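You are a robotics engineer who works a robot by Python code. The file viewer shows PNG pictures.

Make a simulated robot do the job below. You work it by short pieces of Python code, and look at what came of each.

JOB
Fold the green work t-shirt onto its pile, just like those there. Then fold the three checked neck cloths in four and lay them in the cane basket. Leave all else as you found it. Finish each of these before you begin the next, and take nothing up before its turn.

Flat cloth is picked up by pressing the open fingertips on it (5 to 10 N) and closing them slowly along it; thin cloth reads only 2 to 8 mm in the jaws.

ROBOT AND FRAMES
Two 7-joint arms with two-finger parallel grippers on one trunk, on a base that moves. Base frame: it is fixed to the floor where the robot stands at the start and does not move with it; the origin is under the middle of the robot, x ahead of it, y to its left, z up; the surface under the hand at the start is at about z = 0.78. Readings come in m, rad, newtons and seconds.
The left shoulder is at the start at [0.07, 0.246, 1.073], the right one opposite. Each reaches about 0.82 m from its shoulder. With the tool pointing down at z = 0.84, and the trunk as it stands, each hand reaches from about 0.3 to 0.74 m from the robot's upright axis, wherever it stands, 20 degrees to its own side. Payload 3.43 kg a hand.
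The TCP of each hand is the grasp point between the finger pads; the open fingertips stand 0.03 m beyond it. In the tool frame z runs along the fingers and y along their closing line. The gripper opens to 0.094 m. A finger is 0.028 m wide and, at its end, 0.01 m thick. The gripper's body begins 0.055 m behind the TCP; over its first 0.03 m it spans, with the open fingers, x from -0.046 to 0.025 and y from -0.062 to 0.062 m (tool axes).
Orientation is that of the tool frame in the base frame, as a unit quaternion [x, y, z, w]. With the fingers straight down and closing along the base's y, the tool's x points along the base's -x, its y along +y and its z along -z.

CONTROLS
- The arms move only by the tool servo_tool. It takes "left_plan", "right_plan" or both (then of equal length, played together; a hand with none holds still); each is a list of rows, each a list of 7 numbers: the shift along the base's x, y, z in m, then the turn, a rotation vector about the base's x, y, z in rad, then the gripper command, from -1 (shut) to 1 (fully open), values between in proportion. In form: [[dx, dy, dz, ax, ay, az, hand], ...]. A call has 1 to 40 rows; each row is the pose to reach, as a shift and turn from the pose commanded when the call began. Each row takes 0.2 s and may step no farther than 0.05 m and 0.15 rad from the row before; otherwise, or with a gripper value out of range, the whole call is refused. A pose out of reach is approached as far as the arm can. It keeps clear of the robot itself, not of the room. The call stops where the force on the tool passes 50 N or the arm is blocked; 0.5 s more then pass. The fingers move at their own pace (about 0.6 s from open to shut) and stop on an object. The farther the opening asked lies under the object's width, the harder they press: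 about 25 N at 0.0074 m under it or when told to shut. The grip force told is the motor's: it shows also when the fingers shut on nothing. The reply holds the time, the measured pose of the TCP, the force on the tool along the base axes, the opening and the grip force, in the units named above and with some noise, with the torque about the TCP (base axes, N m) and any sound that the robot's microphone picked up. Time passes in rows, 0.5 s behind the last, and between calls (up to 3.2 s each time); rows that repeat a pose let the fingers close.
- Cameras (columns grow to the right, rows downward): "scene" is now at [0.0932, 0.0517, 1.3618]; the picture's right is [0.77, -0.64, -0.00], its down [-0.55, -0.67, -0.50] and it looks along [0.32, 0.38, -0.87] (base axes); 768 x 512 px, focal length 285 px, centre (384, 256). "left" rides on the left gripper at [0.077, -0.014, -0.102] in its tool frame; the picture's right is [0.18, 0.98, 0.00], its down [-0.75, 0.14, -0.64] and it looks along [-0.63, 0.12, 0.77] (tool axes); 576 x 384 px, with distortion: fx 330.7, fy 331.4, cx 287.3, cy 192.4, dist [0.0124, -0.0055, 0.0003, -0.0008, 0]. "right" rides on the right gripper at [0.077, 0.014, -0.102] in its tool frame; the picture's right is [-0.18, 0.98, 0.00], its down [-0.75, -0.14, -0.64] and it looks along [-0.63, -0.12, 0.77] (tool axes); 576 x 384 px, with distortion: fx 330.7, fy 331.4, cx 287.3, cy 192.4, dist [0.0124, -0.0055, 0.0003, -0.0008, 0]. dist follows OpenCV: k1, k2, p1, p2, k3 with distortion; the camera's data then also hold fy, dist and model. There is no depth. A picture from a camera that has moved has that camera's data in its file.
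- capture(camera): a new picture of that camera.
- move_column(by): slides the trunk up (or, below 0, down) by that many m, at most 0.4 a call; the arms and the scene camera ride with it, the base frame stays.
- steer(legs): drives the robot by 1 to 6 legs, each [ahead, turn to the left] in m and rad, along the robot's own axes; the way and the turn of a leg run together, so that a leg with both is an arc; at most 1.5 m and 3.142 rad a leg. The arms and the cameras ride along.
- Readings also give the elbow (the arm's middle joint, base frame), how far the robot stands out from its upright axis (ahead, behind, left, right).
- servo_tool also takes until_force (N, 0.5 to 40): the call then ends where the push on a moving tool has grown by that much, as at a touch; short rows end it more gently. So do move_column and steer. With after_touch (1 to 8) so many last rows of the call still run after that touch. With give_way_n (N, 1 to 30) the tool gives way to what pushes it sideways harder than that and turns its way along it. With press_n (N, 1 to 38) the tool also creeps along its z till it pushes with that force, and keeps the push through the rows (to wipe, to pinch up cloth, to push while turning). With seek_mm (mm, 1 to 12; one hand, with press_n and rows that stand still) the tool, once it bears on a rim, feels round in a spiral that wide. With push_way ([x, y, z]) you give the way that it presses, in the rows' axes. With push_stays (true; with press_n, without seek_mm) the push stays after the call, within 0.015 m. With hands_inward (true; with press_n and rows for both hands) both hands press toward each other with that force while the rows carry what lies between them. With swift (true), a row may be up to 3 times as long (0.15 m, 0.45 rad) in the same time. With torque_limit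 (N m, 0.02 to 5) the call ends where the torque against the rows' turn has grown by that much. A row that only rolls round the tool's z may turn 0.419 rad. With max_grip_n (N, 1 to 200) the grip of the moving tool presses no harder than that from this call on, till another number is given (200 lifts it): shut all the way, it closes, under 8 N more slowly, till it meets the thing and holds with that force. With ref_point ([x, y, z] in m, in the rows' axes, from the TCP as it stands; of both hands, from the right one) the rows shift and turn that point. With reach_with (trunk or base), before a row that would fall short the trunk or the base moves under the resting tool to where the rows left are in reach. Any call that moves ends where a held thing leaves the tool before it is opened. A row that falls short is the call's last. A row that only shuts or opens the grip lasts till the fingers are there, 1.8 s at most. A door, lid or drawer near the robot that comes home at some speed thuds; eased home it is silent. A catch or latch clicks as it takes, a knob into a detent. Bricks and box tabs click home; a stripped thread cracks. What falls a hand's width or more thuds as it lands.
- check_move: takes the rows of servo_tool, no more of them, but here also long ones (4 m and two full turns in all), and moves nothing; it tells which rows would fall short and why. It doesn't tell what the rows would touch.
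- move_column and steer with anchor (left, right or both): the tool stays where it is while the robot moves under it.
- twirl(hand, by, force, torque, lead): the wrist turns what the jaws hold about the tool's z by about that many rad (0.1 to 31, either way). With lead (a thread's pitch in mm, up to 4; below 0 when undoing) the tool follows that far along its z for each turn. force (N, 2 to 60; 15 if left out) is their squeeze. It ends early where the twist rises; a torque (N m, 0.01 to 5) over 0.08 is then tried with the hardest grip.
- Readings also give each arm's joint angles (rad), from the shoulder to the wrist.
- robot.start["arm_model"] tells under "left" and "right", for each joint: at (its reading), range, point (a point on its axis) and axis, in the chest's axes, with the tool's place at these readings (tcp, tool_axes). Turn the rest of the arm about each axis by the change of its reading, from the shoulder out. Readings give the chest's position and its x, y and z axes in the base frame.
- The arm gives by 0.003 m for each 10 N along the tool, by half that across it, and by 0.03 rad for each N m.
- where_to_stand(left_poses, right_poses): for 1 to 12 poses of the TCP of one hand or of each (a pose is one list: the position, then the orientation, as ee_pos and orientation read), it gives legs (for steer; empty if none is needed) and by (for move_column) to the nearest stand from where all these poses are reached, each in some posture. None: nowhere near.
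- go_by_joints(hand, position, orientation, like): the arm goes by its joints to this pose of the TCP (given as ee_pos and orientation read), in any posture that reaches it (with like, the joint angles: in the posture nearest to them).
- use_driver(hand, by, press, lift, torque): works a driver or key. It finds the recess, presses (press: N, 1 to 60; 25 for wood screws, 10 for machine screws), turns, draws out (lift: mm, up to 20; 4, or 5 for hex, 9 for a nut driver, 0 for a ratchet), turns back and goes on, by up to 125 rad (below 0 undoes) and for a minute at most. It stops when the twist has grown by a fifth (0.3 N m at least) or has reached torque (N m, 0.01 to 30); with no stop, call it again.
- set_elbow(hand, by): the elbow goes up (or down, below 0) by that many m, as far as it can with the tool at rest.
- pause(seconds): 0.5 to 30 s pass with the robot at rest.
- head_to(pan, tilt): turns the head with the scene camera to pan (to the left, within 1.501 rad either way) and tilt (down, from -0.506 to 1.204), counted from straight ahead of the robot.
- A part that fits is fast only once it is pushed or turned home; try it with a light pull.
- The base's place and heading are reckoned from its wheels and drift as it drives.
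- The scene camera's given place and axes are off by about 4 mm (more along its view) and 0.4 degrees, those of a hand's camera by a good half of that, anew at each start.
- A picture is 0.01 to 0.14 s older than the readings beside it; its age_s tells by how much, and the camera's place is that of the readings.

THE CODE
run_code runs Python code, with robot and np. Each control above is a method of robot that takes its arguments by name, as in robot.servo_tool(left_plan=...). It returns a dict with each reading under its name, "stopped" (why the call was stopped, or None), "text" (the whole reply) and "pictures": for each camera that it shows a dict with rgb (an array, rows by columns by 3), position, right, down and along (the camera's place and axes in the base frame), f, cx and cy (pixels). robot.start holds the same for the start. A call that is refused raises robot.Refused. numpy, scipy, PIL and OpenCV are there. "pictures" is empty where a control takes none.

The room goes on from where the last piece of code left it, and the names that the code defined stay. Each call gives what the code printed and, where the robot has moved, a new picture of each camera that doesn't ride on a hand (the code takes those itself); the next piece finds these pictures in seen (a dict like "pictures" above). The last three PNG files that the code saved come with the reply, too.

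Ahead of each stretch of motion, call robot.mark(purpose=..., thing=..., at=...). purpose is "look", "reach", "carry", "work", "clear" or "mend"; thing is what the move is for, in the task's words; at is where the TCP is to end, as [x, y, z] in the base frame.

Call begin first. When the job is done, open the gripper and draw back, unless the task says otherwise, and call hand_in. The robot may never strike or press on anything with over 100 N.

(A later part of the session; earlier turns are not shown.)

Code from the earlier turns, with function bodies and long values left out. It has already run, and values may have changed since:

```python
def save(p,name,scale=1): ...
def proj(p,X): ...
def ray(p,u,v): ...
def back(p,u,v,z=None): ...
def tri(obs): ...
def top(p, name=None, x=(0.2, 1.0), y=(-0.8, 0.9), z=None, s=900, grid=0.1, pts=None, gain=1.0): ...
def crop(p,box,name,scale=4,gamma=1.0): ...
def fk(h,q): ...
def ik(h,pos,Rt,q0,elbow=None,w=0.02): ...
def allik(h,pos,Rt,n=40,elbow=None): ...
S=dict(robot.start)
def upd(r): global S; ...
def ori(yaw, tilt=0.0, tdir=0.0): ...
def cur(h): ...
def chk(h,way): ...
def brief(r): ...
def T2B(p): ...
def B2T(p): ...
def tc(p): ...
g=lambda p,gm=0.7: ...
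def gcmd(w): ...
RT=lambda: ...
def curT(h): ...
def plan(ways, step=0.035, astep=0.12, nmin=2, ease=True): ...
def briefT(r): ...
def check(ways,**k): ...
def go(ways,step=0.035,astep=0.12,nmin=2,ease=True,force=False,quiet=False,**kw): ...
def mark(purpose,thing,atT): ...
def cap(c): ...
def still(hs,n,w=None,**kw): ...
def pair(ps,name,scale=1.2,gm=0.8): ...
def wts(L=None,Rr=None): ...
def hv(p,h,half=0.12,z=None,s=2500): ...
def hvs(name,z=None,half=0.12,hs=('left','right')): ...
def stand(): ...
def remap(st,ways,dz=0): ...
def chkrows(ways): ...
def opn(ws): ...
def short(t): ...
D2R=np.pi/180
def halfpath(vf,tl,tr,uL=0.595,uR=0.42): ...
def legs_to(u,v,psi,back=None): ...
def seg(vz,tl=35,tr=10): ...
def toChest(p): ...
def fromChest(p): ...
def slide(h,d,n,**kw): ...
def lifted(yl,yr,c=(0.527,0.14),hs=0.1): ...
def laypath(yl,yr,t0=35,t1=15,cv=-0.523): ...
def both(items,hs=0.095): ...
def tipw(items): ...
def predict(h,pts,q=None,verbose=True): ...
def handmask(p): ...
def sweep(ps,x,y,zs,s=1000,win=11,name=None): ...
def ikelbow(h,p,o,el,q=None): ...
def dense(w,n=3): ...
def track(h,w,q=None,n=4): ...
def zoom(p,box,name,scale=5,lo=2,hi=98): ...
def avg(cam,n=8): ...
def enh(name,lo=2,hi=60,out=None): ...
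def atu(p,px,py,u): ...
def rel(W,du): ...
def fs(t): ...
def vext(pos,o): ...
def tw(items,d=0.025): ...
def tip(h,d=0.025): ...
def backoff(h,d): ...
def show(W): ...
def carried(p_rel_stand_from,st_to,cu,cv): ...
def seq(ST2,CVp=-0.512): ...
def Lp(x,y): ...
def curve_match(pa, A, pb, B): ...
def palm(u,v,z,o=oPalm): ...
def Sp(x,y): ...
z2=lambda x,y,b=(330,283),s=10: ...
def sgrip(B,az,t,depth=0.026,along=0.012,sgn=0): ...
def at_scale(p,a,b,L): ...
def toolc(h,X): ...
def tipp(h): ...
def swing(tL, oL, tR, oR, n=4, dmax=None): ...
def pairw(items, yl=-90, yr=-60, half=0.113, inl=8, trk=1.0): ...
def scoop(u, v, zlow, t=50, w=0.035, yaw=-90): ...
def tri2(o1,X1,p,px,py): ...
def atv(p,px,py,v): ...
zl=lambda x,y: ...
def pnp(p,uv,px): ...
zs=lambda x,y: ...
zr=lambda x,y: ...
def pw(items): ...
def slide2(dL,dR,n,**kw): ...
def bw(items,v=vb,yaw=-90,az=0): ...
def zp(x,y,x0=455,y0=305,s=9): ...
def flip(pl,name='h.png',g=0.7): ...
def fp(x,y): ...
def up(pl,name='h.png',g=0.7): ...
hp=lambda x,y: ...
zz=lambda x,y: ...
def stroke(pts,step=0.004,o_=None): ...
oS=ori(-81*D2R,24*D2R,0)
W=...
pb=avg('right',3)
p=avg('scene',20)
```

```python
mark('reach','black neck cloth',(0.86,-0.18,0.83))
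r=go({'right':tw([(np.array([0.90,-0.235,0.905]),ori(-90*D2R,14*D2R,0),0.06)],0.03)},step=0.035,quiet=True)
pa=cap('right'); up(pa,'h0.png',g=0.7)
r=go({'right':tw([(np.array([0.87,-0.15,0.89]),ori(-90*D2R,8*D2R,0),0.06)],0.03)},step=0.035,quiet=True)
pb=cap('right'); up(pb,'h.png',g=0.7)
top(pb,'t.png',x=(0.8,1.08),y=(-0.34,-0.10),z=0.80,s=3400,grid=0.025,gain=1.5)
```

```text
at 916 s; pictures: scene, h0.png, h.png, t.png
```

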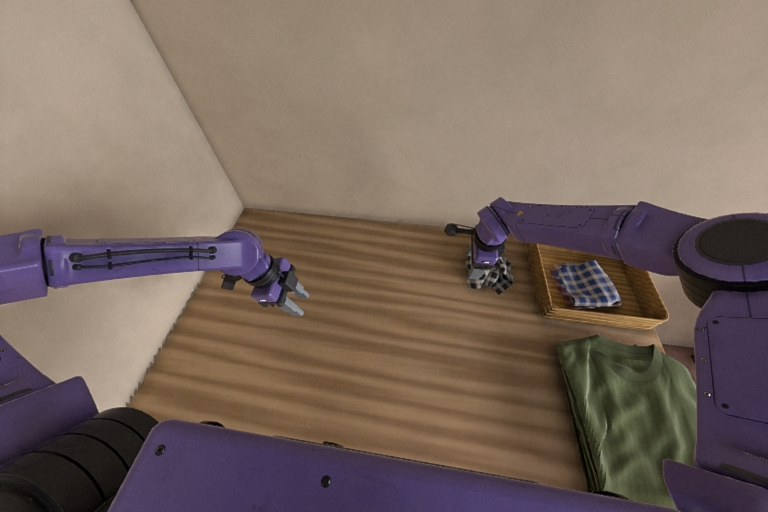

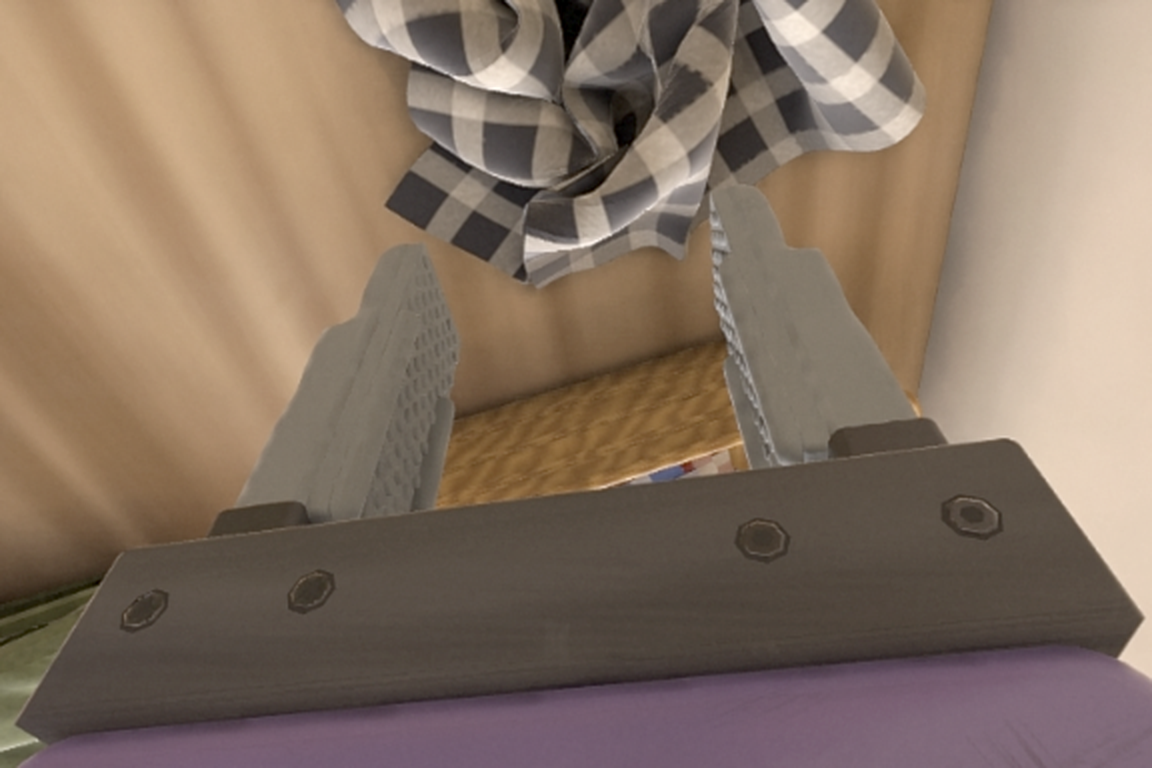

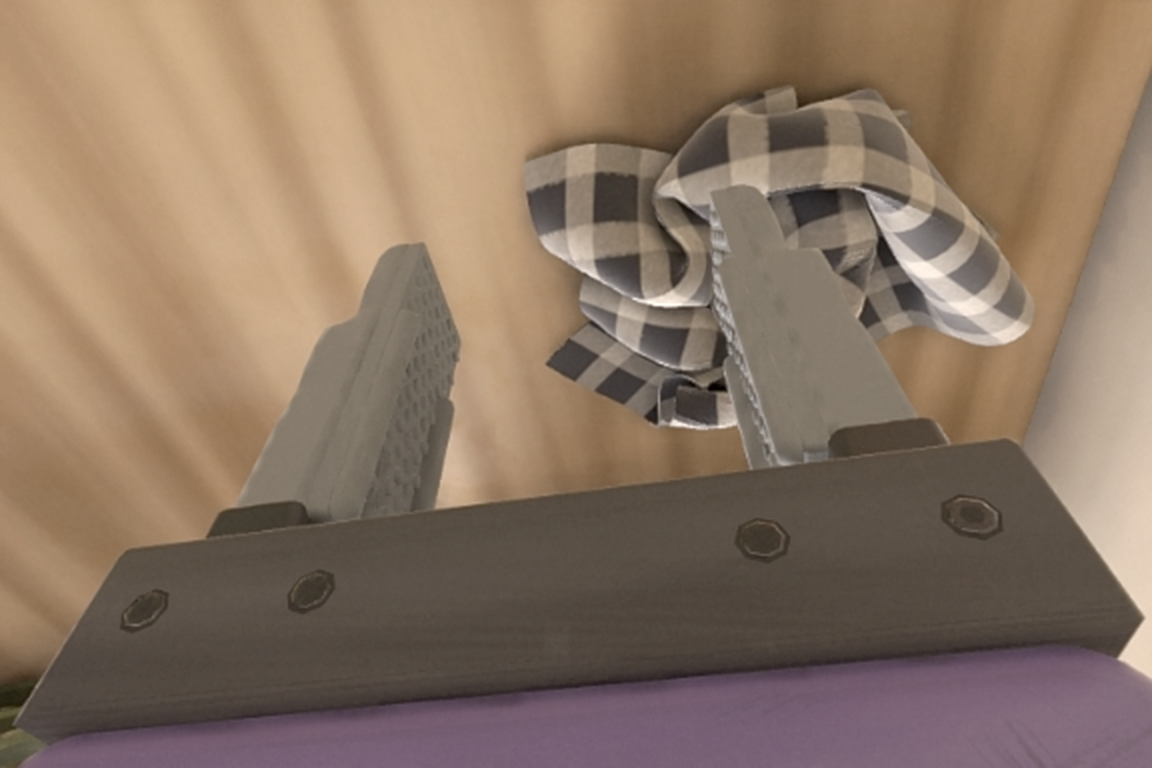

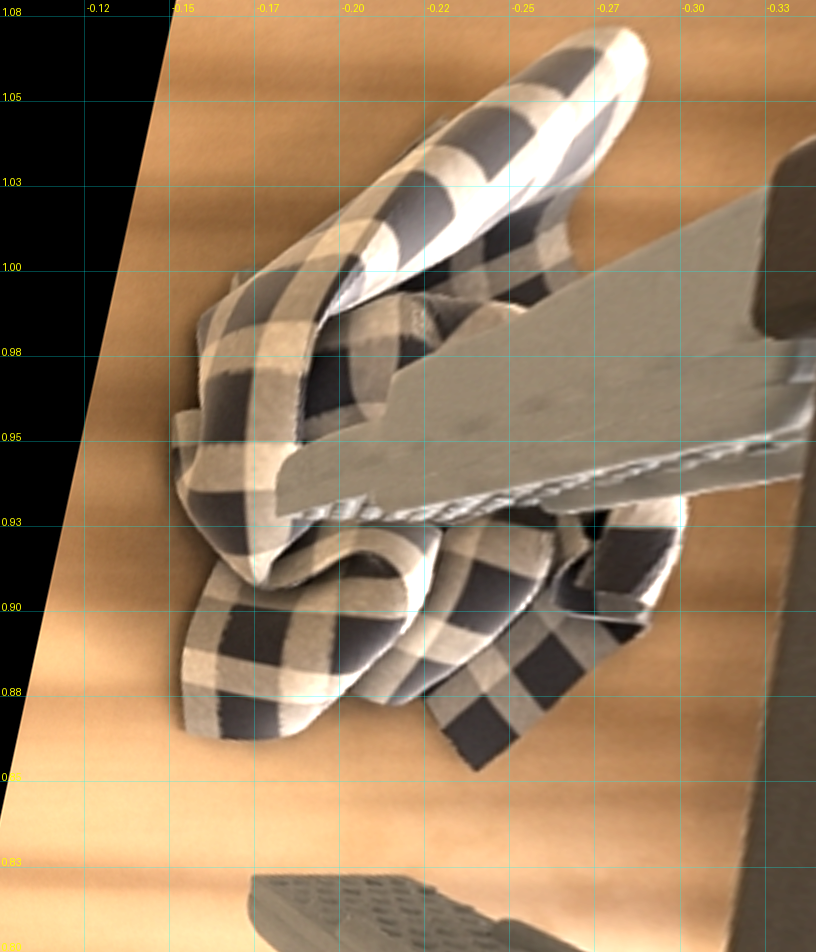

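```python
for k,(a,b) in {'cream':((378,28),(572,245)),'hem fold':((385,50),(580,275)),'cream2':((497,75),(683,290)),'dark corner':((386,205),(546,363)),'c3':((447,103),(627,322))}.items():
    print(k,tri([(pa,*hp(*a)),(pb,*hp(*b))]))
for z in (0.783,0.795,0.81): print(z,[np.round(back(pb,*hp(*q),z),3) for q in [(525,160),(528,200),(545,250),(582,160),(580,205),(668,158)]])
crop(pb,(250,60,380,180),'c.png',7,0.6); crop(pa,(160,0,300,110),'c2.png',7,0.6)
```

```text
cream (array([ 0.873, -0.193,  0.792]), [0.001489426075848336, 0.001489426075848313])
hem fold (array([ 0.874, -0.197,  0.809]), [0.0011220426400610853, 0.0011220426400609872])
cream2 (array([ 0.907, -0.209,  0.818]), [0.003925394848000565, 0.003925394848000402])
dark corner (array([ 0.852, -0.253,  0.782]), [5.796338244314794e-06, 5.796338244260826e-06])
c3 (array([ 0.886, -0.212,  0.824]), [0.000934337611048668, 0.0009343376110486827])
0.783 [array([ 0.865, -0.16 ,  0.783]), array([ 0.862, -0.175,  0.783]), array([ 0.864, -0.197,  0.783]), array([ 0.885, -0.165,  0.783]), array([ 0.881, -0.182,  0.783]), array([ 0.917, -0.172,  0.783])]
0.795 [array([ 0.865, -0.155,  0.795]), array([ 0.862, -0.17 ,  0.795]), array([ 0.864, -0.191,  0.795]), array([ 0.884, -0.16 ,  0.795]), array([ 0.88 , -0.176,  0.795]), array([ 0.915, -0.167,  0.795])]
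0.81 [array([ 0.865, -0.15 ,  0.81 ]), array([ 0.863, -0.163,  0.81 ]), array([ 0.864, -0.183,  0.81 ]), array([ 0.883, -0.154,  0.81 ]), array([ 0.88, -0.17,  0.81]), array([ 0.912, -0.161,  0.81 ])]
at 916 s; pictures: c.png, c2.png
```

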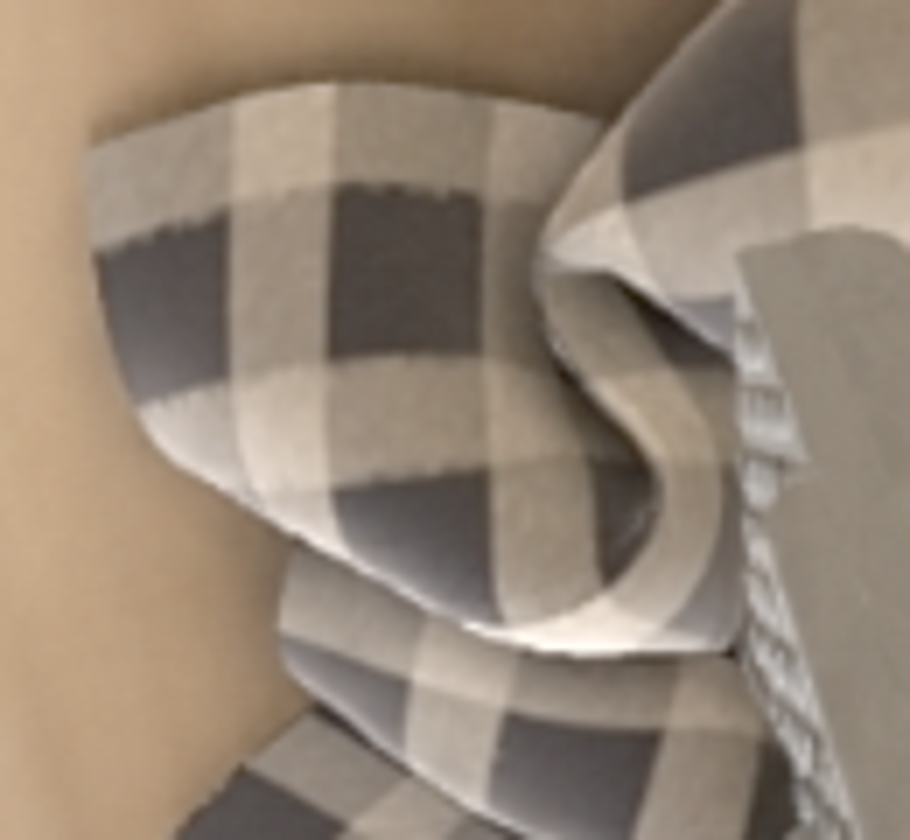

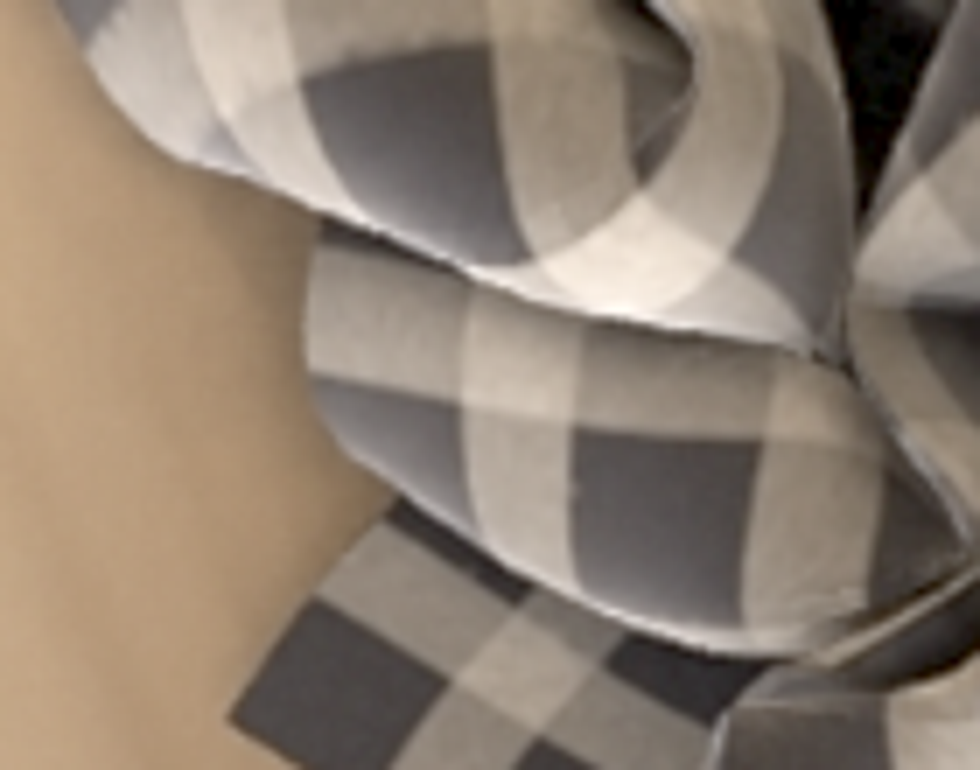

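```python
o=ori(-175*D2R,5*D2R,0)
W={'right':tw([(np.array([0.872,-0.168,0.865]),ori(-150*D2R,6*D2R,0),0.052),(np.array([0.874,-0.174,0.835]),o,0.05),(np.array([0.875,-0.174,0.79]),o,0.05)],0.03)}
print(check(W,step=0.02,astep=0.14))
r=go(W,step=0.02,astep=0.14)
pa=cap('right'); up(pa,'h0.png',g=0.7)
r=still(['right'],6,w=0.0,max_grip_n=12)
mark('carry','black neck cloth',(0.72,0.03,1.27))
r=go({'right':[(np.array([0.868,-0.17,0.92]),o,None)]},step=0.025)
pb=cap('right'); up(pb,'h.png',g=0.7)
```

```text
15 rows: every row is in reach
t 919.6 stopped None
  left [0.6799, 0.2836, 0.9474] yaw -90 z [0.0, -0.31, -0.95] F [-0.5, -0.3, 0.3] w 0.0352 gf 0.0 q [2.22, 1.17, 0.43, 2.12, -1.11, -0.91, -0.67] el [0.47, 0.53, 1.3]
  right [0.8728, -0.1732, 0.8221] yaw -175 z [0.1, -0.01, -1.0] F [0.9, 1.8, 5.6] w 0.0511 gf 0.0 q [1.53, 0.28, 0.72, 1.04, 1.75, 0.89, 0.29] el [0.62, -0.29, 1.22]
  base [0.277, 0.027] -0.021 chestz 1.257 out [0.69, 0.27, 0.59, 0.39]
  > right joints allow a turn about the tool's z of: [2.793, -3.316]
t 922.3 stopped None
  left [0.6805, 0.2831, 0.9474] yaw -90 z [0.0, -0.31, -0.95] F [-0.7, -0.6, 0.3] w 0.0352 gf 0.1 q [2.22, 1.17, 0.43, 2.12, -1.1, -0.91, -0.67] el [0.47, 0.53, 1.3]
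  right [0.8724, -0.1743, 0.82] yaw -175 z [0.09, 0.0, -1.0] F [0.4, 0.1, 0.0] w 0.0 gf 13.4 q [1.53, 0.29, 0.73, 1.04, 1.75, 0.88, 0.29] el [0.62, -0.29, 1.22]
  base [0.277, 0.027] -0.021 chestz 1.2569 out [0.69, 0.27, 0.59, 0.39]
  > right joints allow a turn about the tool's z of: [2.793, -3.316]
t 924.2 stopped None
  left [0.6804, 0.2831, 0.9474] yaw -90 z [0.0, -0.31, -0.95] F [-0.9, -0.3, 0.6] w 0.0352 gf 0.0 q [2.22, 1.17, 0.43, 2.12, -1.1, -0.91, -0.67] el [0.47, 0.53, 1.3]
  right [0.8677, -0.1702, 0.9194] yaw -175 z [0.09, -0.0, -1.0] F [0.8, -0.1, -0.6] w 0.0 gf 13.0 q [1.8, 0.38, 0.72, 1.3, 1.72, 1.01, 0.33] el [0.61, -0.32, 1.29]
  base [0.277, 0.027] -0.021 chestz 1.2569 out [0.69, 0.27, 0.59, 0.42]
  > right joints allow a turn about the tool's z of: [2.793, -3.316]
at 924 s; pictures: scene, h0.png, h.png
```

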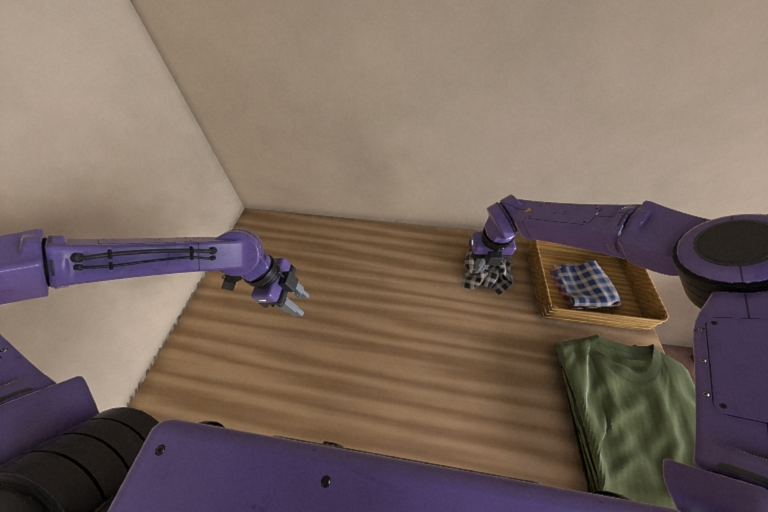

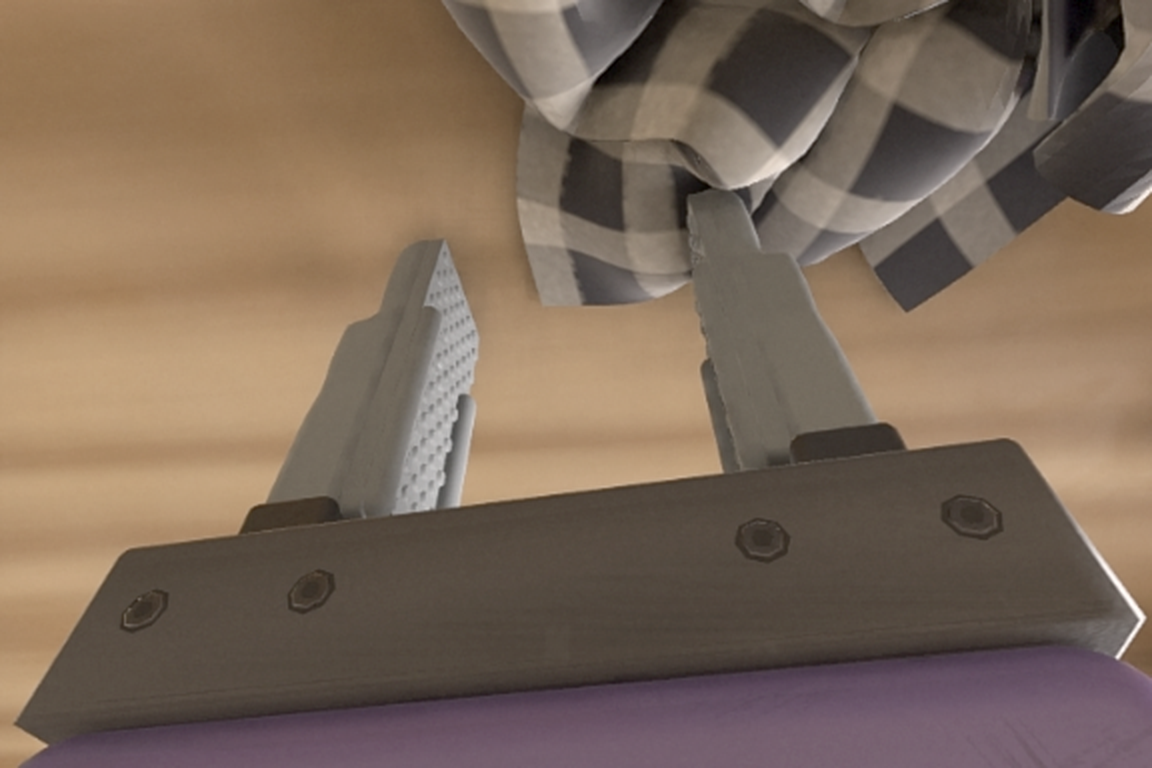

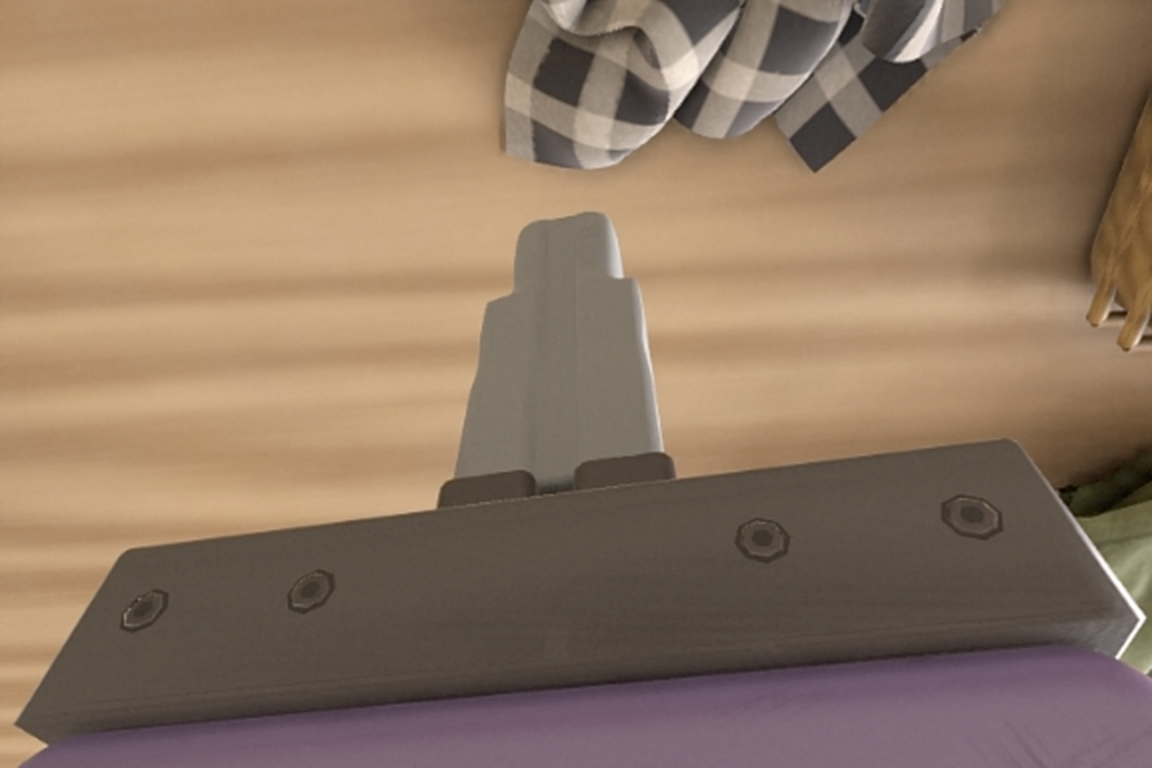

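```python
top(pb,'t.png',x=(0.82,0.96),y=(-0.28,-0.10),z=0.80,s=5000,grid=0.01,gain=1.4)
p=avg('scene',10); top(p,'t2.png',x=(0.82,0.96),y=(-0.28,-0.10),z=0.80,s=5000,grid=0.01,gain=1.4)
for z in (0.783,0.80,0.815): print(z,[np.round(back(pb,*hp(*q),z),3) for q in [(505,153),(585,170),(625,160),(670,120),(705,137)]])
```

```text
0.783 [array([ 0.871, -0.143,  0.783]), array([ 0.862, -0.172,  0.783]), array([ 0.864, -0.187,  0.783]), array([ 0.877, -0.203,  0.783]), array([ 0.87 , -0.215,  0.783])]
0.8 [array([ 0.875, -0.145,  0.8  ]), array([ 0.867, -0.172,  0.8  ]), array([ 0.869, -0.186,  0.8  ]), array([ 0.881, -0.201,  0.8  ]), array([ 0.874, -0.213,  0.8  ])]
0.815 [array([ 0.879, -0.148,  0.815]), array([ 0.872, -0.172,  0.815]), array([ 0.874, -0.185,  0.815]), array([ 0.884, -0.2  ,  0.815]), array([ 0.878, -0.21 ,  0.815])]
at 924 s; pictures: t.png, t2.png
```

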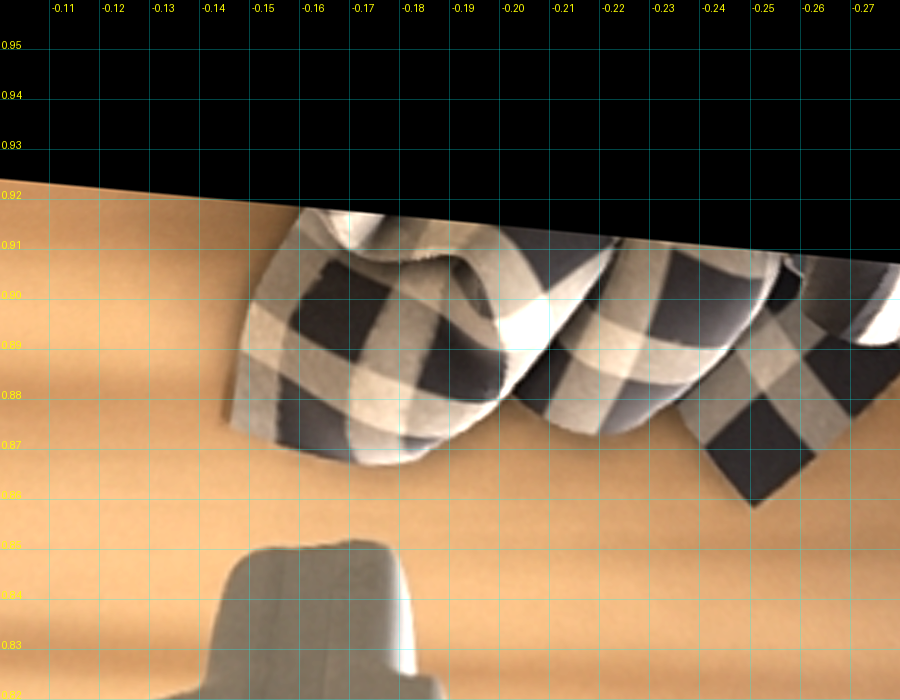

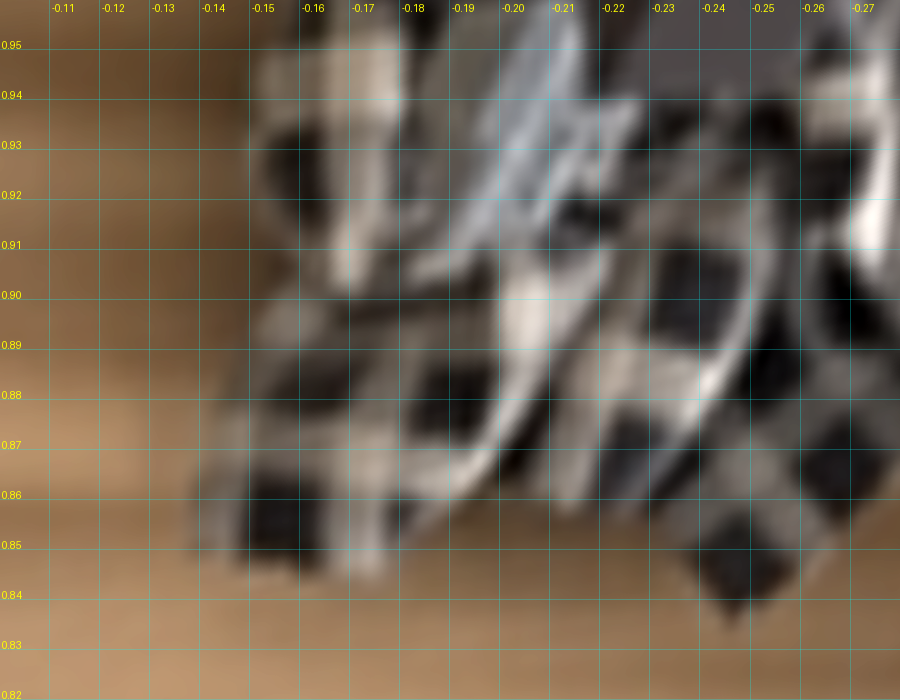

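```python
mark('mend','black neck cloth',(0.878,-0.188,0.815))
o=ori(-180*D2R,4*D2R,0)
W={'right':tw([(np.array([0.878,-0.187,0.845]),o,0.07),(np.array([0.88,-0.188,0.792]),o,0.07)],0.03)}
r=go(W,step=0.02,quiet=True)
r=still(['right'],4,press_n=6)
pa=cap('right'); up(pa,'h0.png',g=0.7)
r=still(['right'],7,w=0.0,press_n=6,max_grip_n=12)
pb=cap('right'); up(pb,'h.png',g=0.7)
```

```text
t 927.5 stopped None
  left [0.6804, 0.2831, 0.9474] yaw -90 z [0.0, -0.31, -0.95] F [-0.6, 0.0, 0.3] w 0.0352 gf 0.0 q [2.23, 1.18, 0.43, 2.12, -1.1, -0.92, -0.67] el [0.47, 0.53, 1.3]
  right [0.8785, -0.1878, 0.8137] yaw 180 z [0.07, -0.0, -1.0] F [0.6, -0.1, 0.8] w 0.0703 gf 0.0 q [1.5, 0.28, 0.72, 0.96, 1.81, 0.92, 0.28] el [0.62, -0.29, 1.21]
  base [0.277, 0.027] -0.021 chestz 1.2536 out [0.7, 0.27, 0.59, 0.38]
  > right joints allow a turn about the tool's z of: [2.793, -3.142]
t 932.9 stopped None
  left [0.6799, 0.2833, 0.9477] yaw -90 z [0.0, -0.31, -0.95] F [-0.8, 0.2, 0.1] w 0.0352 gf 0.1 q [2.23, 1.18, 0.43, 2.12, -1.1, -0.92, -0.67] el [0.47, 0.53, 1.3]
  right [0.8793, -0.188, 0.8127] yaw 180 z [0.08, -0.0, -1.0] F [-0.3, -0.6, 5.9] w 0.0115 gf 10.5 q [1.5, 0.28, 0.73, 0.95, 1.81, 0.92, 0.28] el [0.62, -0.29, 1.2]
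  base [0.277, 0.027] -0.021 chestz 1.2536 out [0.7, 0.27, 0.59, 0.38]
  > right joints allow a turn about the tool's z of: [2.793, -3.142]
at 933 s; pictures: scene, h0.png, h.png
```

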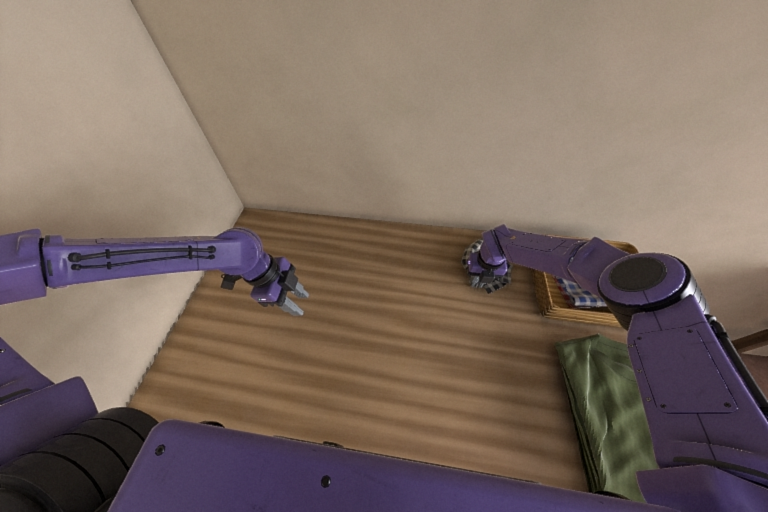

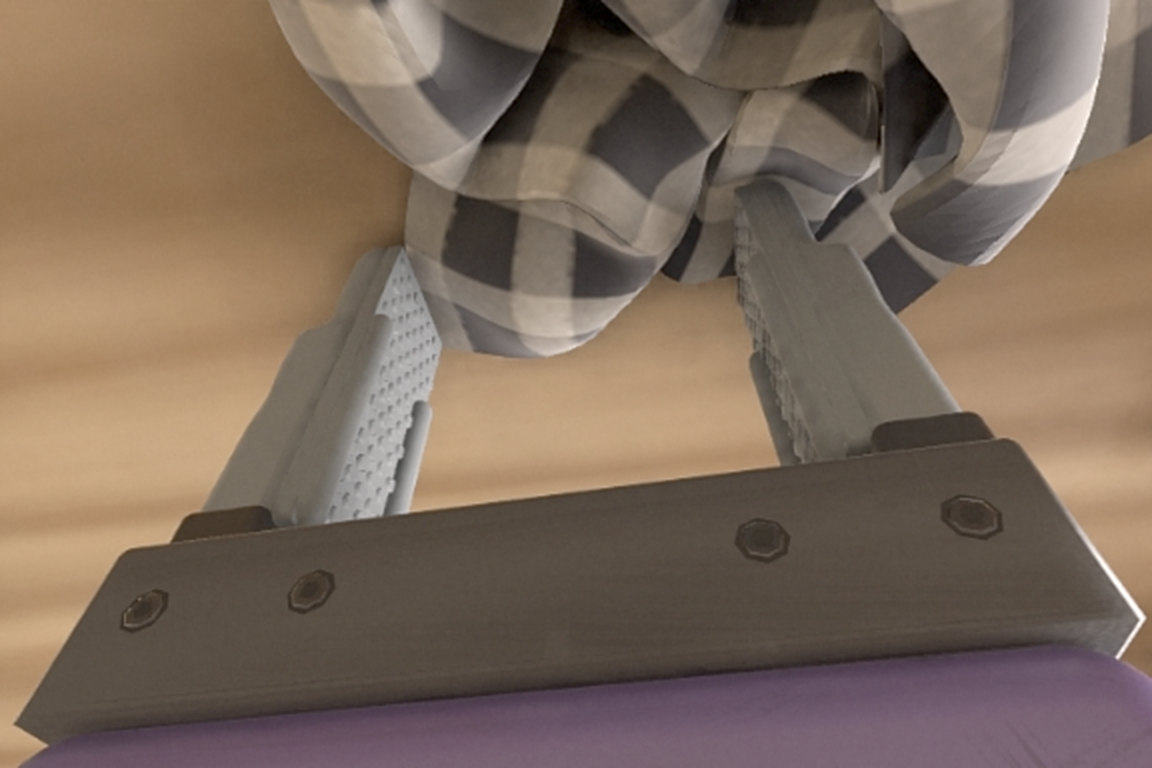

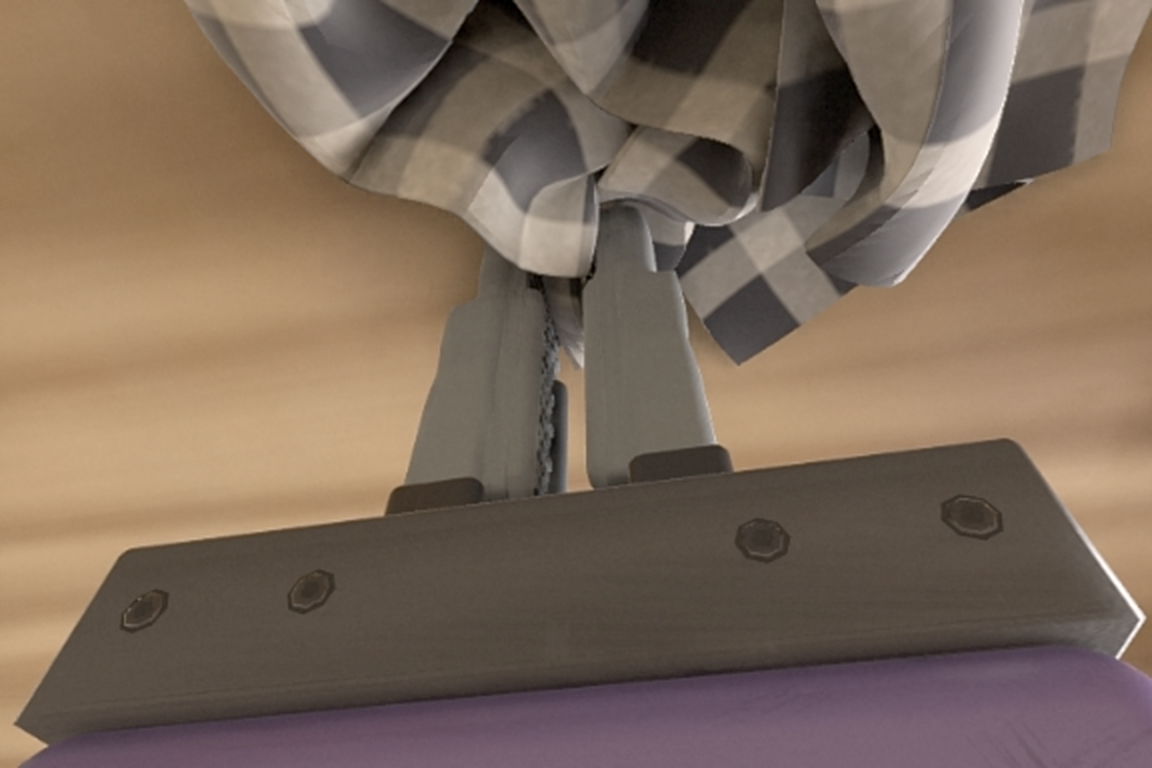

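```python
mark('carry','black neck cloth',(0.72,0.03,1.28))
r=go({'right':[(np.array([0.865,-0.18,0.93]),o,None)]},step=0.02,quiet=True)
print(S['right_grip_width'])
oL=ori(-97*D2R,76*D2R,-97*D2R)
W={'right':[(np.array([0.82,-0.14,1.10]),ori(-160*D2R),None),(np.array([0.76,-0.04,1.23]),ori(-120*D2R),None),(np.array([0.72,0.03,1.28]),ori(-90*D2R),None)],
   'left':tw([(np.array([0.69,0.25,0.95]),ori(-92*D2R,38*D2R,-92*D2R),0.034),(np.array([0.71,0.225,1.0]),ori(-95*D2R,58*D2R,-95*D2R),0.034),(np.array([0.72,0.20,1.03]),oL,0.034)],0.03)}
print(check(W,step=0.022,astep=0.08))
r=go(W,step=0.022,astep=0.08)
robot.pause(seconds=3)
p=avg('scene',12); zoom(p,(340,170,470,330),'z.png',7)
pl1=cap('left'); flip(pl1,g=0.55)
```

```text
0.0078
26 rows: every row is in reach
t 941.3 stopped None
  left [0.7234, 0.2295, 1.0369] yaw -97 z [-0.12, -0.96, -0.24] F [-3.5, -1.2, 1.3] w 0.0352 gf 0.0 q [1.75, 1.2, 0.85, 1.72, 0.34, -1.29, -1.71] el [0.48, 0.53, 1.25]
  right [0.7203, 0.0307, 1.2799] yaw -90 z [-0.0, -0.0, -1.0] F [0.1, -0.5, -0.6] w 0.0044 gf 13.0 q [2.45, 0.18, 1.14, 1.48, 1.87, 1.82, -1.1] el [0.54, -0.25, 1.46]
  base [0.277, 0.027] -0.021 chestz 1.2558 out [0.51, 0.27, 0.58, 0.34]
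  > left joints allow a turn about the tool's z of: [1.396, -5.061]
  > right joints allow a turn about the tool's z of: [4.538, -1.92]
at 944 s; pictures: scene, z.png, h.png
```

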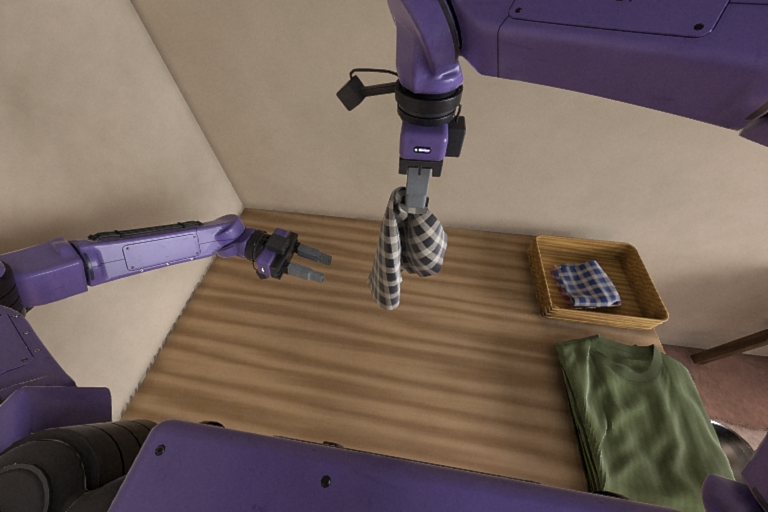

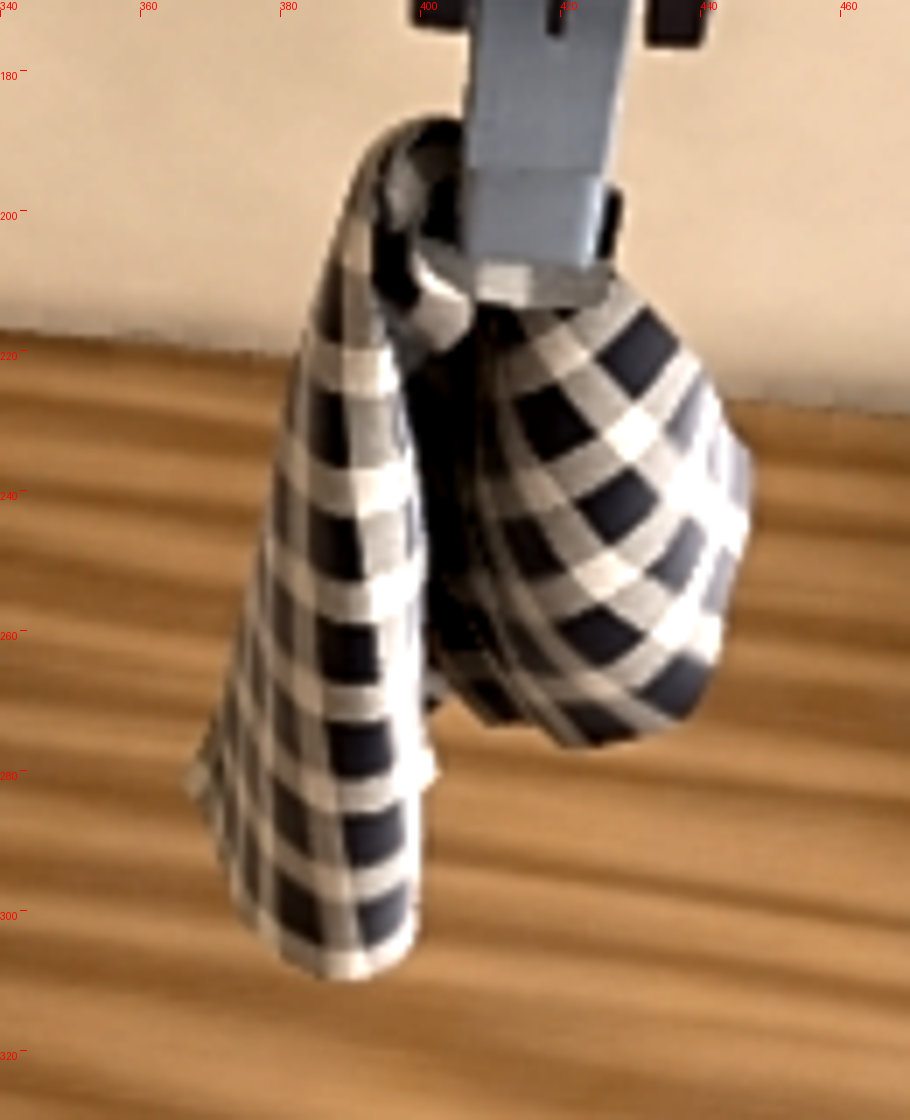

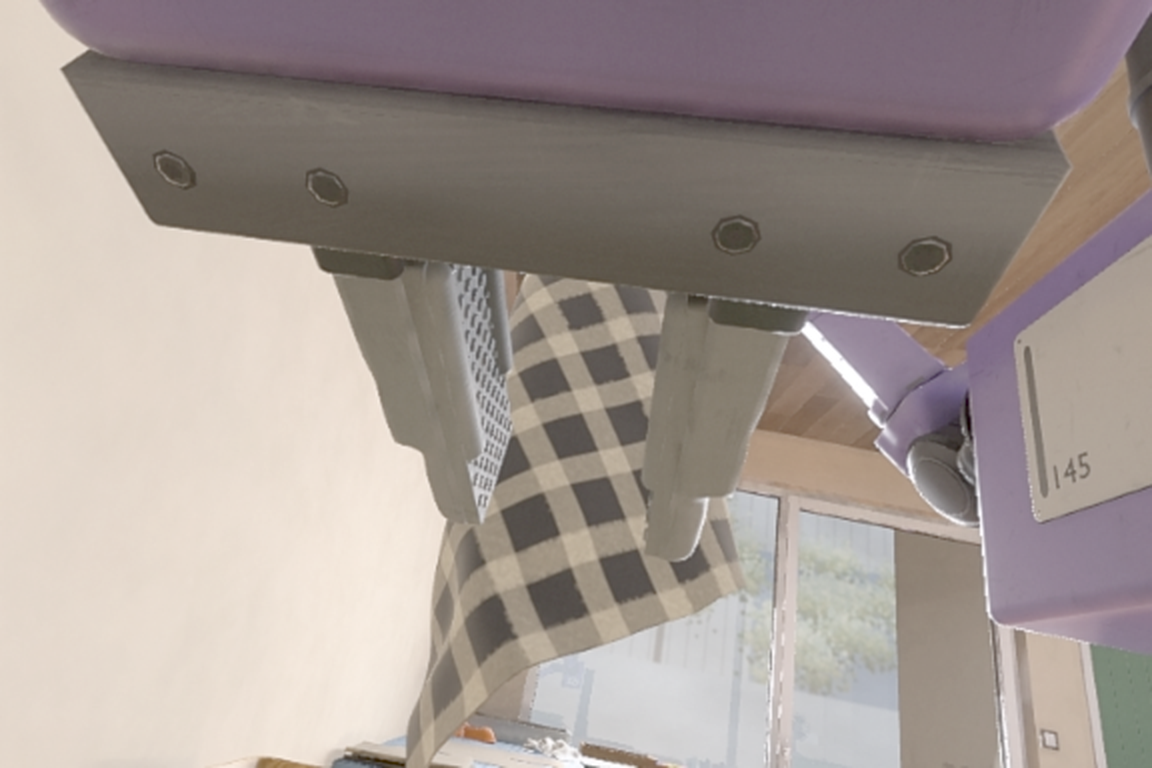

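```python
p=avg('scene',24); crop(p,(360,235,440,320),'c.png',12,0.55)
pr=cap('right'); up(pr,'h0.png',g=0.6)
zz=lambda x,y:zp(x,y,340,170,7)
print('near fold',tri([(p,*zz(345,978)),(pl1,*fp(745,590))]))
for u in (0.66,0.68,0.70,0.72,0.74): print(u,np.round(atu(p,*zz(437,772),u),3),np.round(atu(p,*zz(187,785),u),3),np.round(atu(p,*zz(570,745),u),3))
```

```text
near fold (array([0.636, 0.058, 1.042]), [0.0009837497783250567, 0.0009837497783249543])
0.66 [0.66  0.039 1.114] [0.66  0.103 1.093] [0.66  0.007 1.134]
0.68 [0.68  0.039 1.081] [0.68  0.109 1.059] [0.68  0.005 1.102]
0.7 [0.7   0.039 1.048] [0.7   0.114 1.024] [0.7   0.003 1.07 ]
0.72 [0.72  0.039 1.015] [0.72  0.119 0.989] [0.72  0.    1.039]
0.74 [0.74  0.039 0.981] [0.74  0.124 0.954] [ 0.74  -0.002  1.007]
at 944 s; pictures: c.png, h0.png
```

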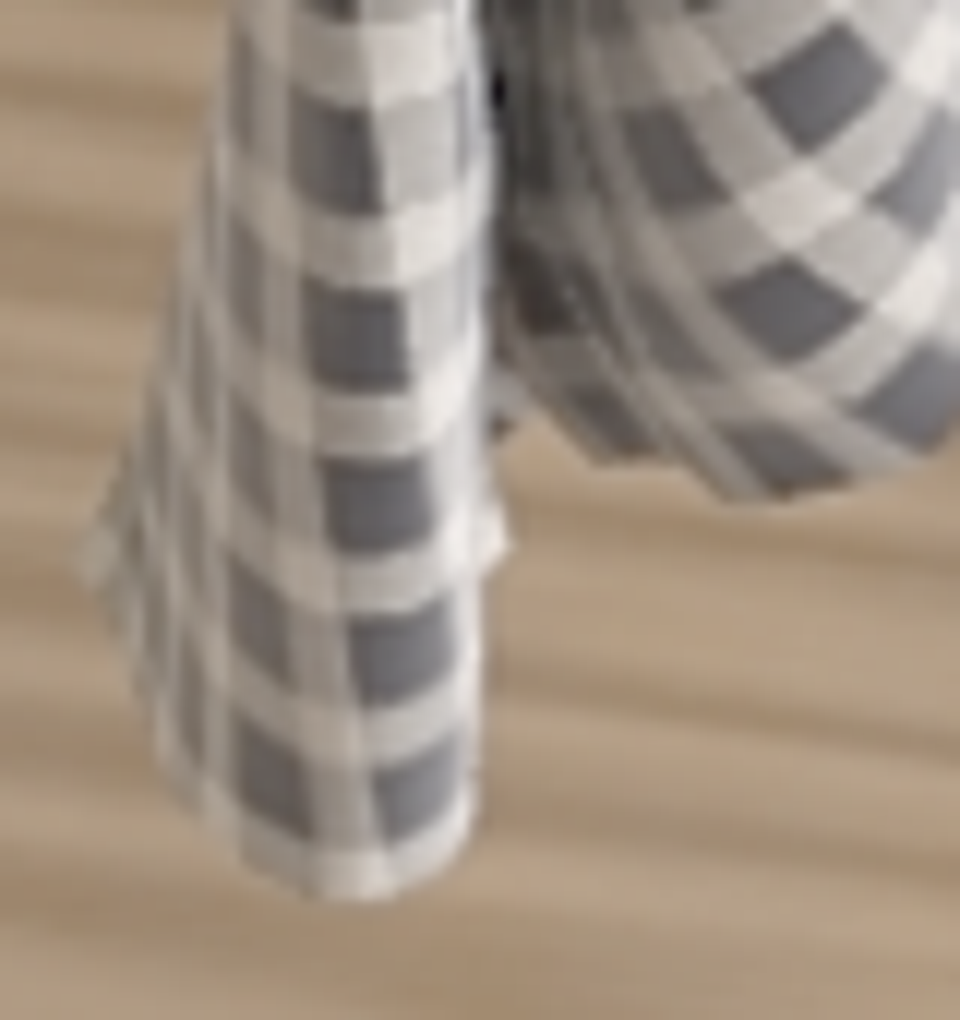

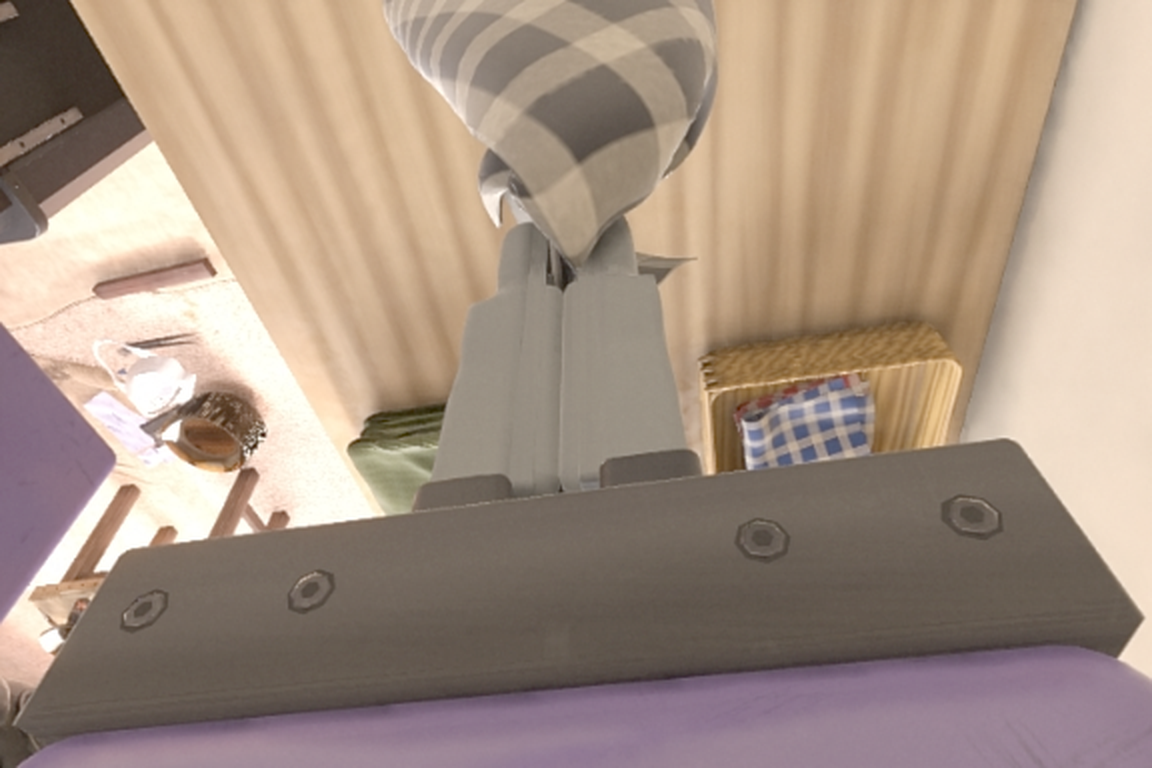

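```python
mark('reach','black neck cloth',(0.76,0.11,1.12))
W={'right':[(np.array([0.70,0.03,1.25]),ori(-10*D2R),None)],'left':tw([(np.array([0.74,0.19,1.07]),oL,0.034)],0.03)}
print(check(W,step=0.022,astep=0.07))
r=go(W,step=0.022,astep=0.07)
robot.pause(seconds=3)
p=avg('scene',12); zoom(p,(340,190,480,350),'z.png',7)
pl1=cap('left'); flip(pl1,g=0.55)
pr=cap('right'); up(pr,'h0.png',g=0.6)
```

```text
22 rows: every row is in reach
t 949.4 stopped None
  left [0.743, 0.218, 1.0777] yaw -97 z [-0.12, -0.96, -0.24] F [-3.4, -2.3, 1.2] w 0.0352 gf 0.1 q [1.83, 1.17, 0.88, 1.72, 0.35, -1.3, -1.61] el [0.49, 0.53, 1.27]
  right [0.6993, 0.0299, 1.2505] yaw -10 z [-0.0, -0.0, -1.0] F [0.4, -0.2, -0.2] w 0.0041 gf 12.8 q [2.37, 0.25, 1.23, 1.62, 1.79, 1.77, -2.34] el [0.55, -0.27, 1.45]
  base [0.277, 0.027] -0.021 chestz 1.2558 out [0.53, 0.27, 0.58, 0.36]
  > left joints allow a turn about the tool's z of: [1.571, -5.061]
  > right joints allow a turn about the tool's z of: [5.76, -0.524]
at 952 s; pictures: scene, z.png, h.png, h0.png
```

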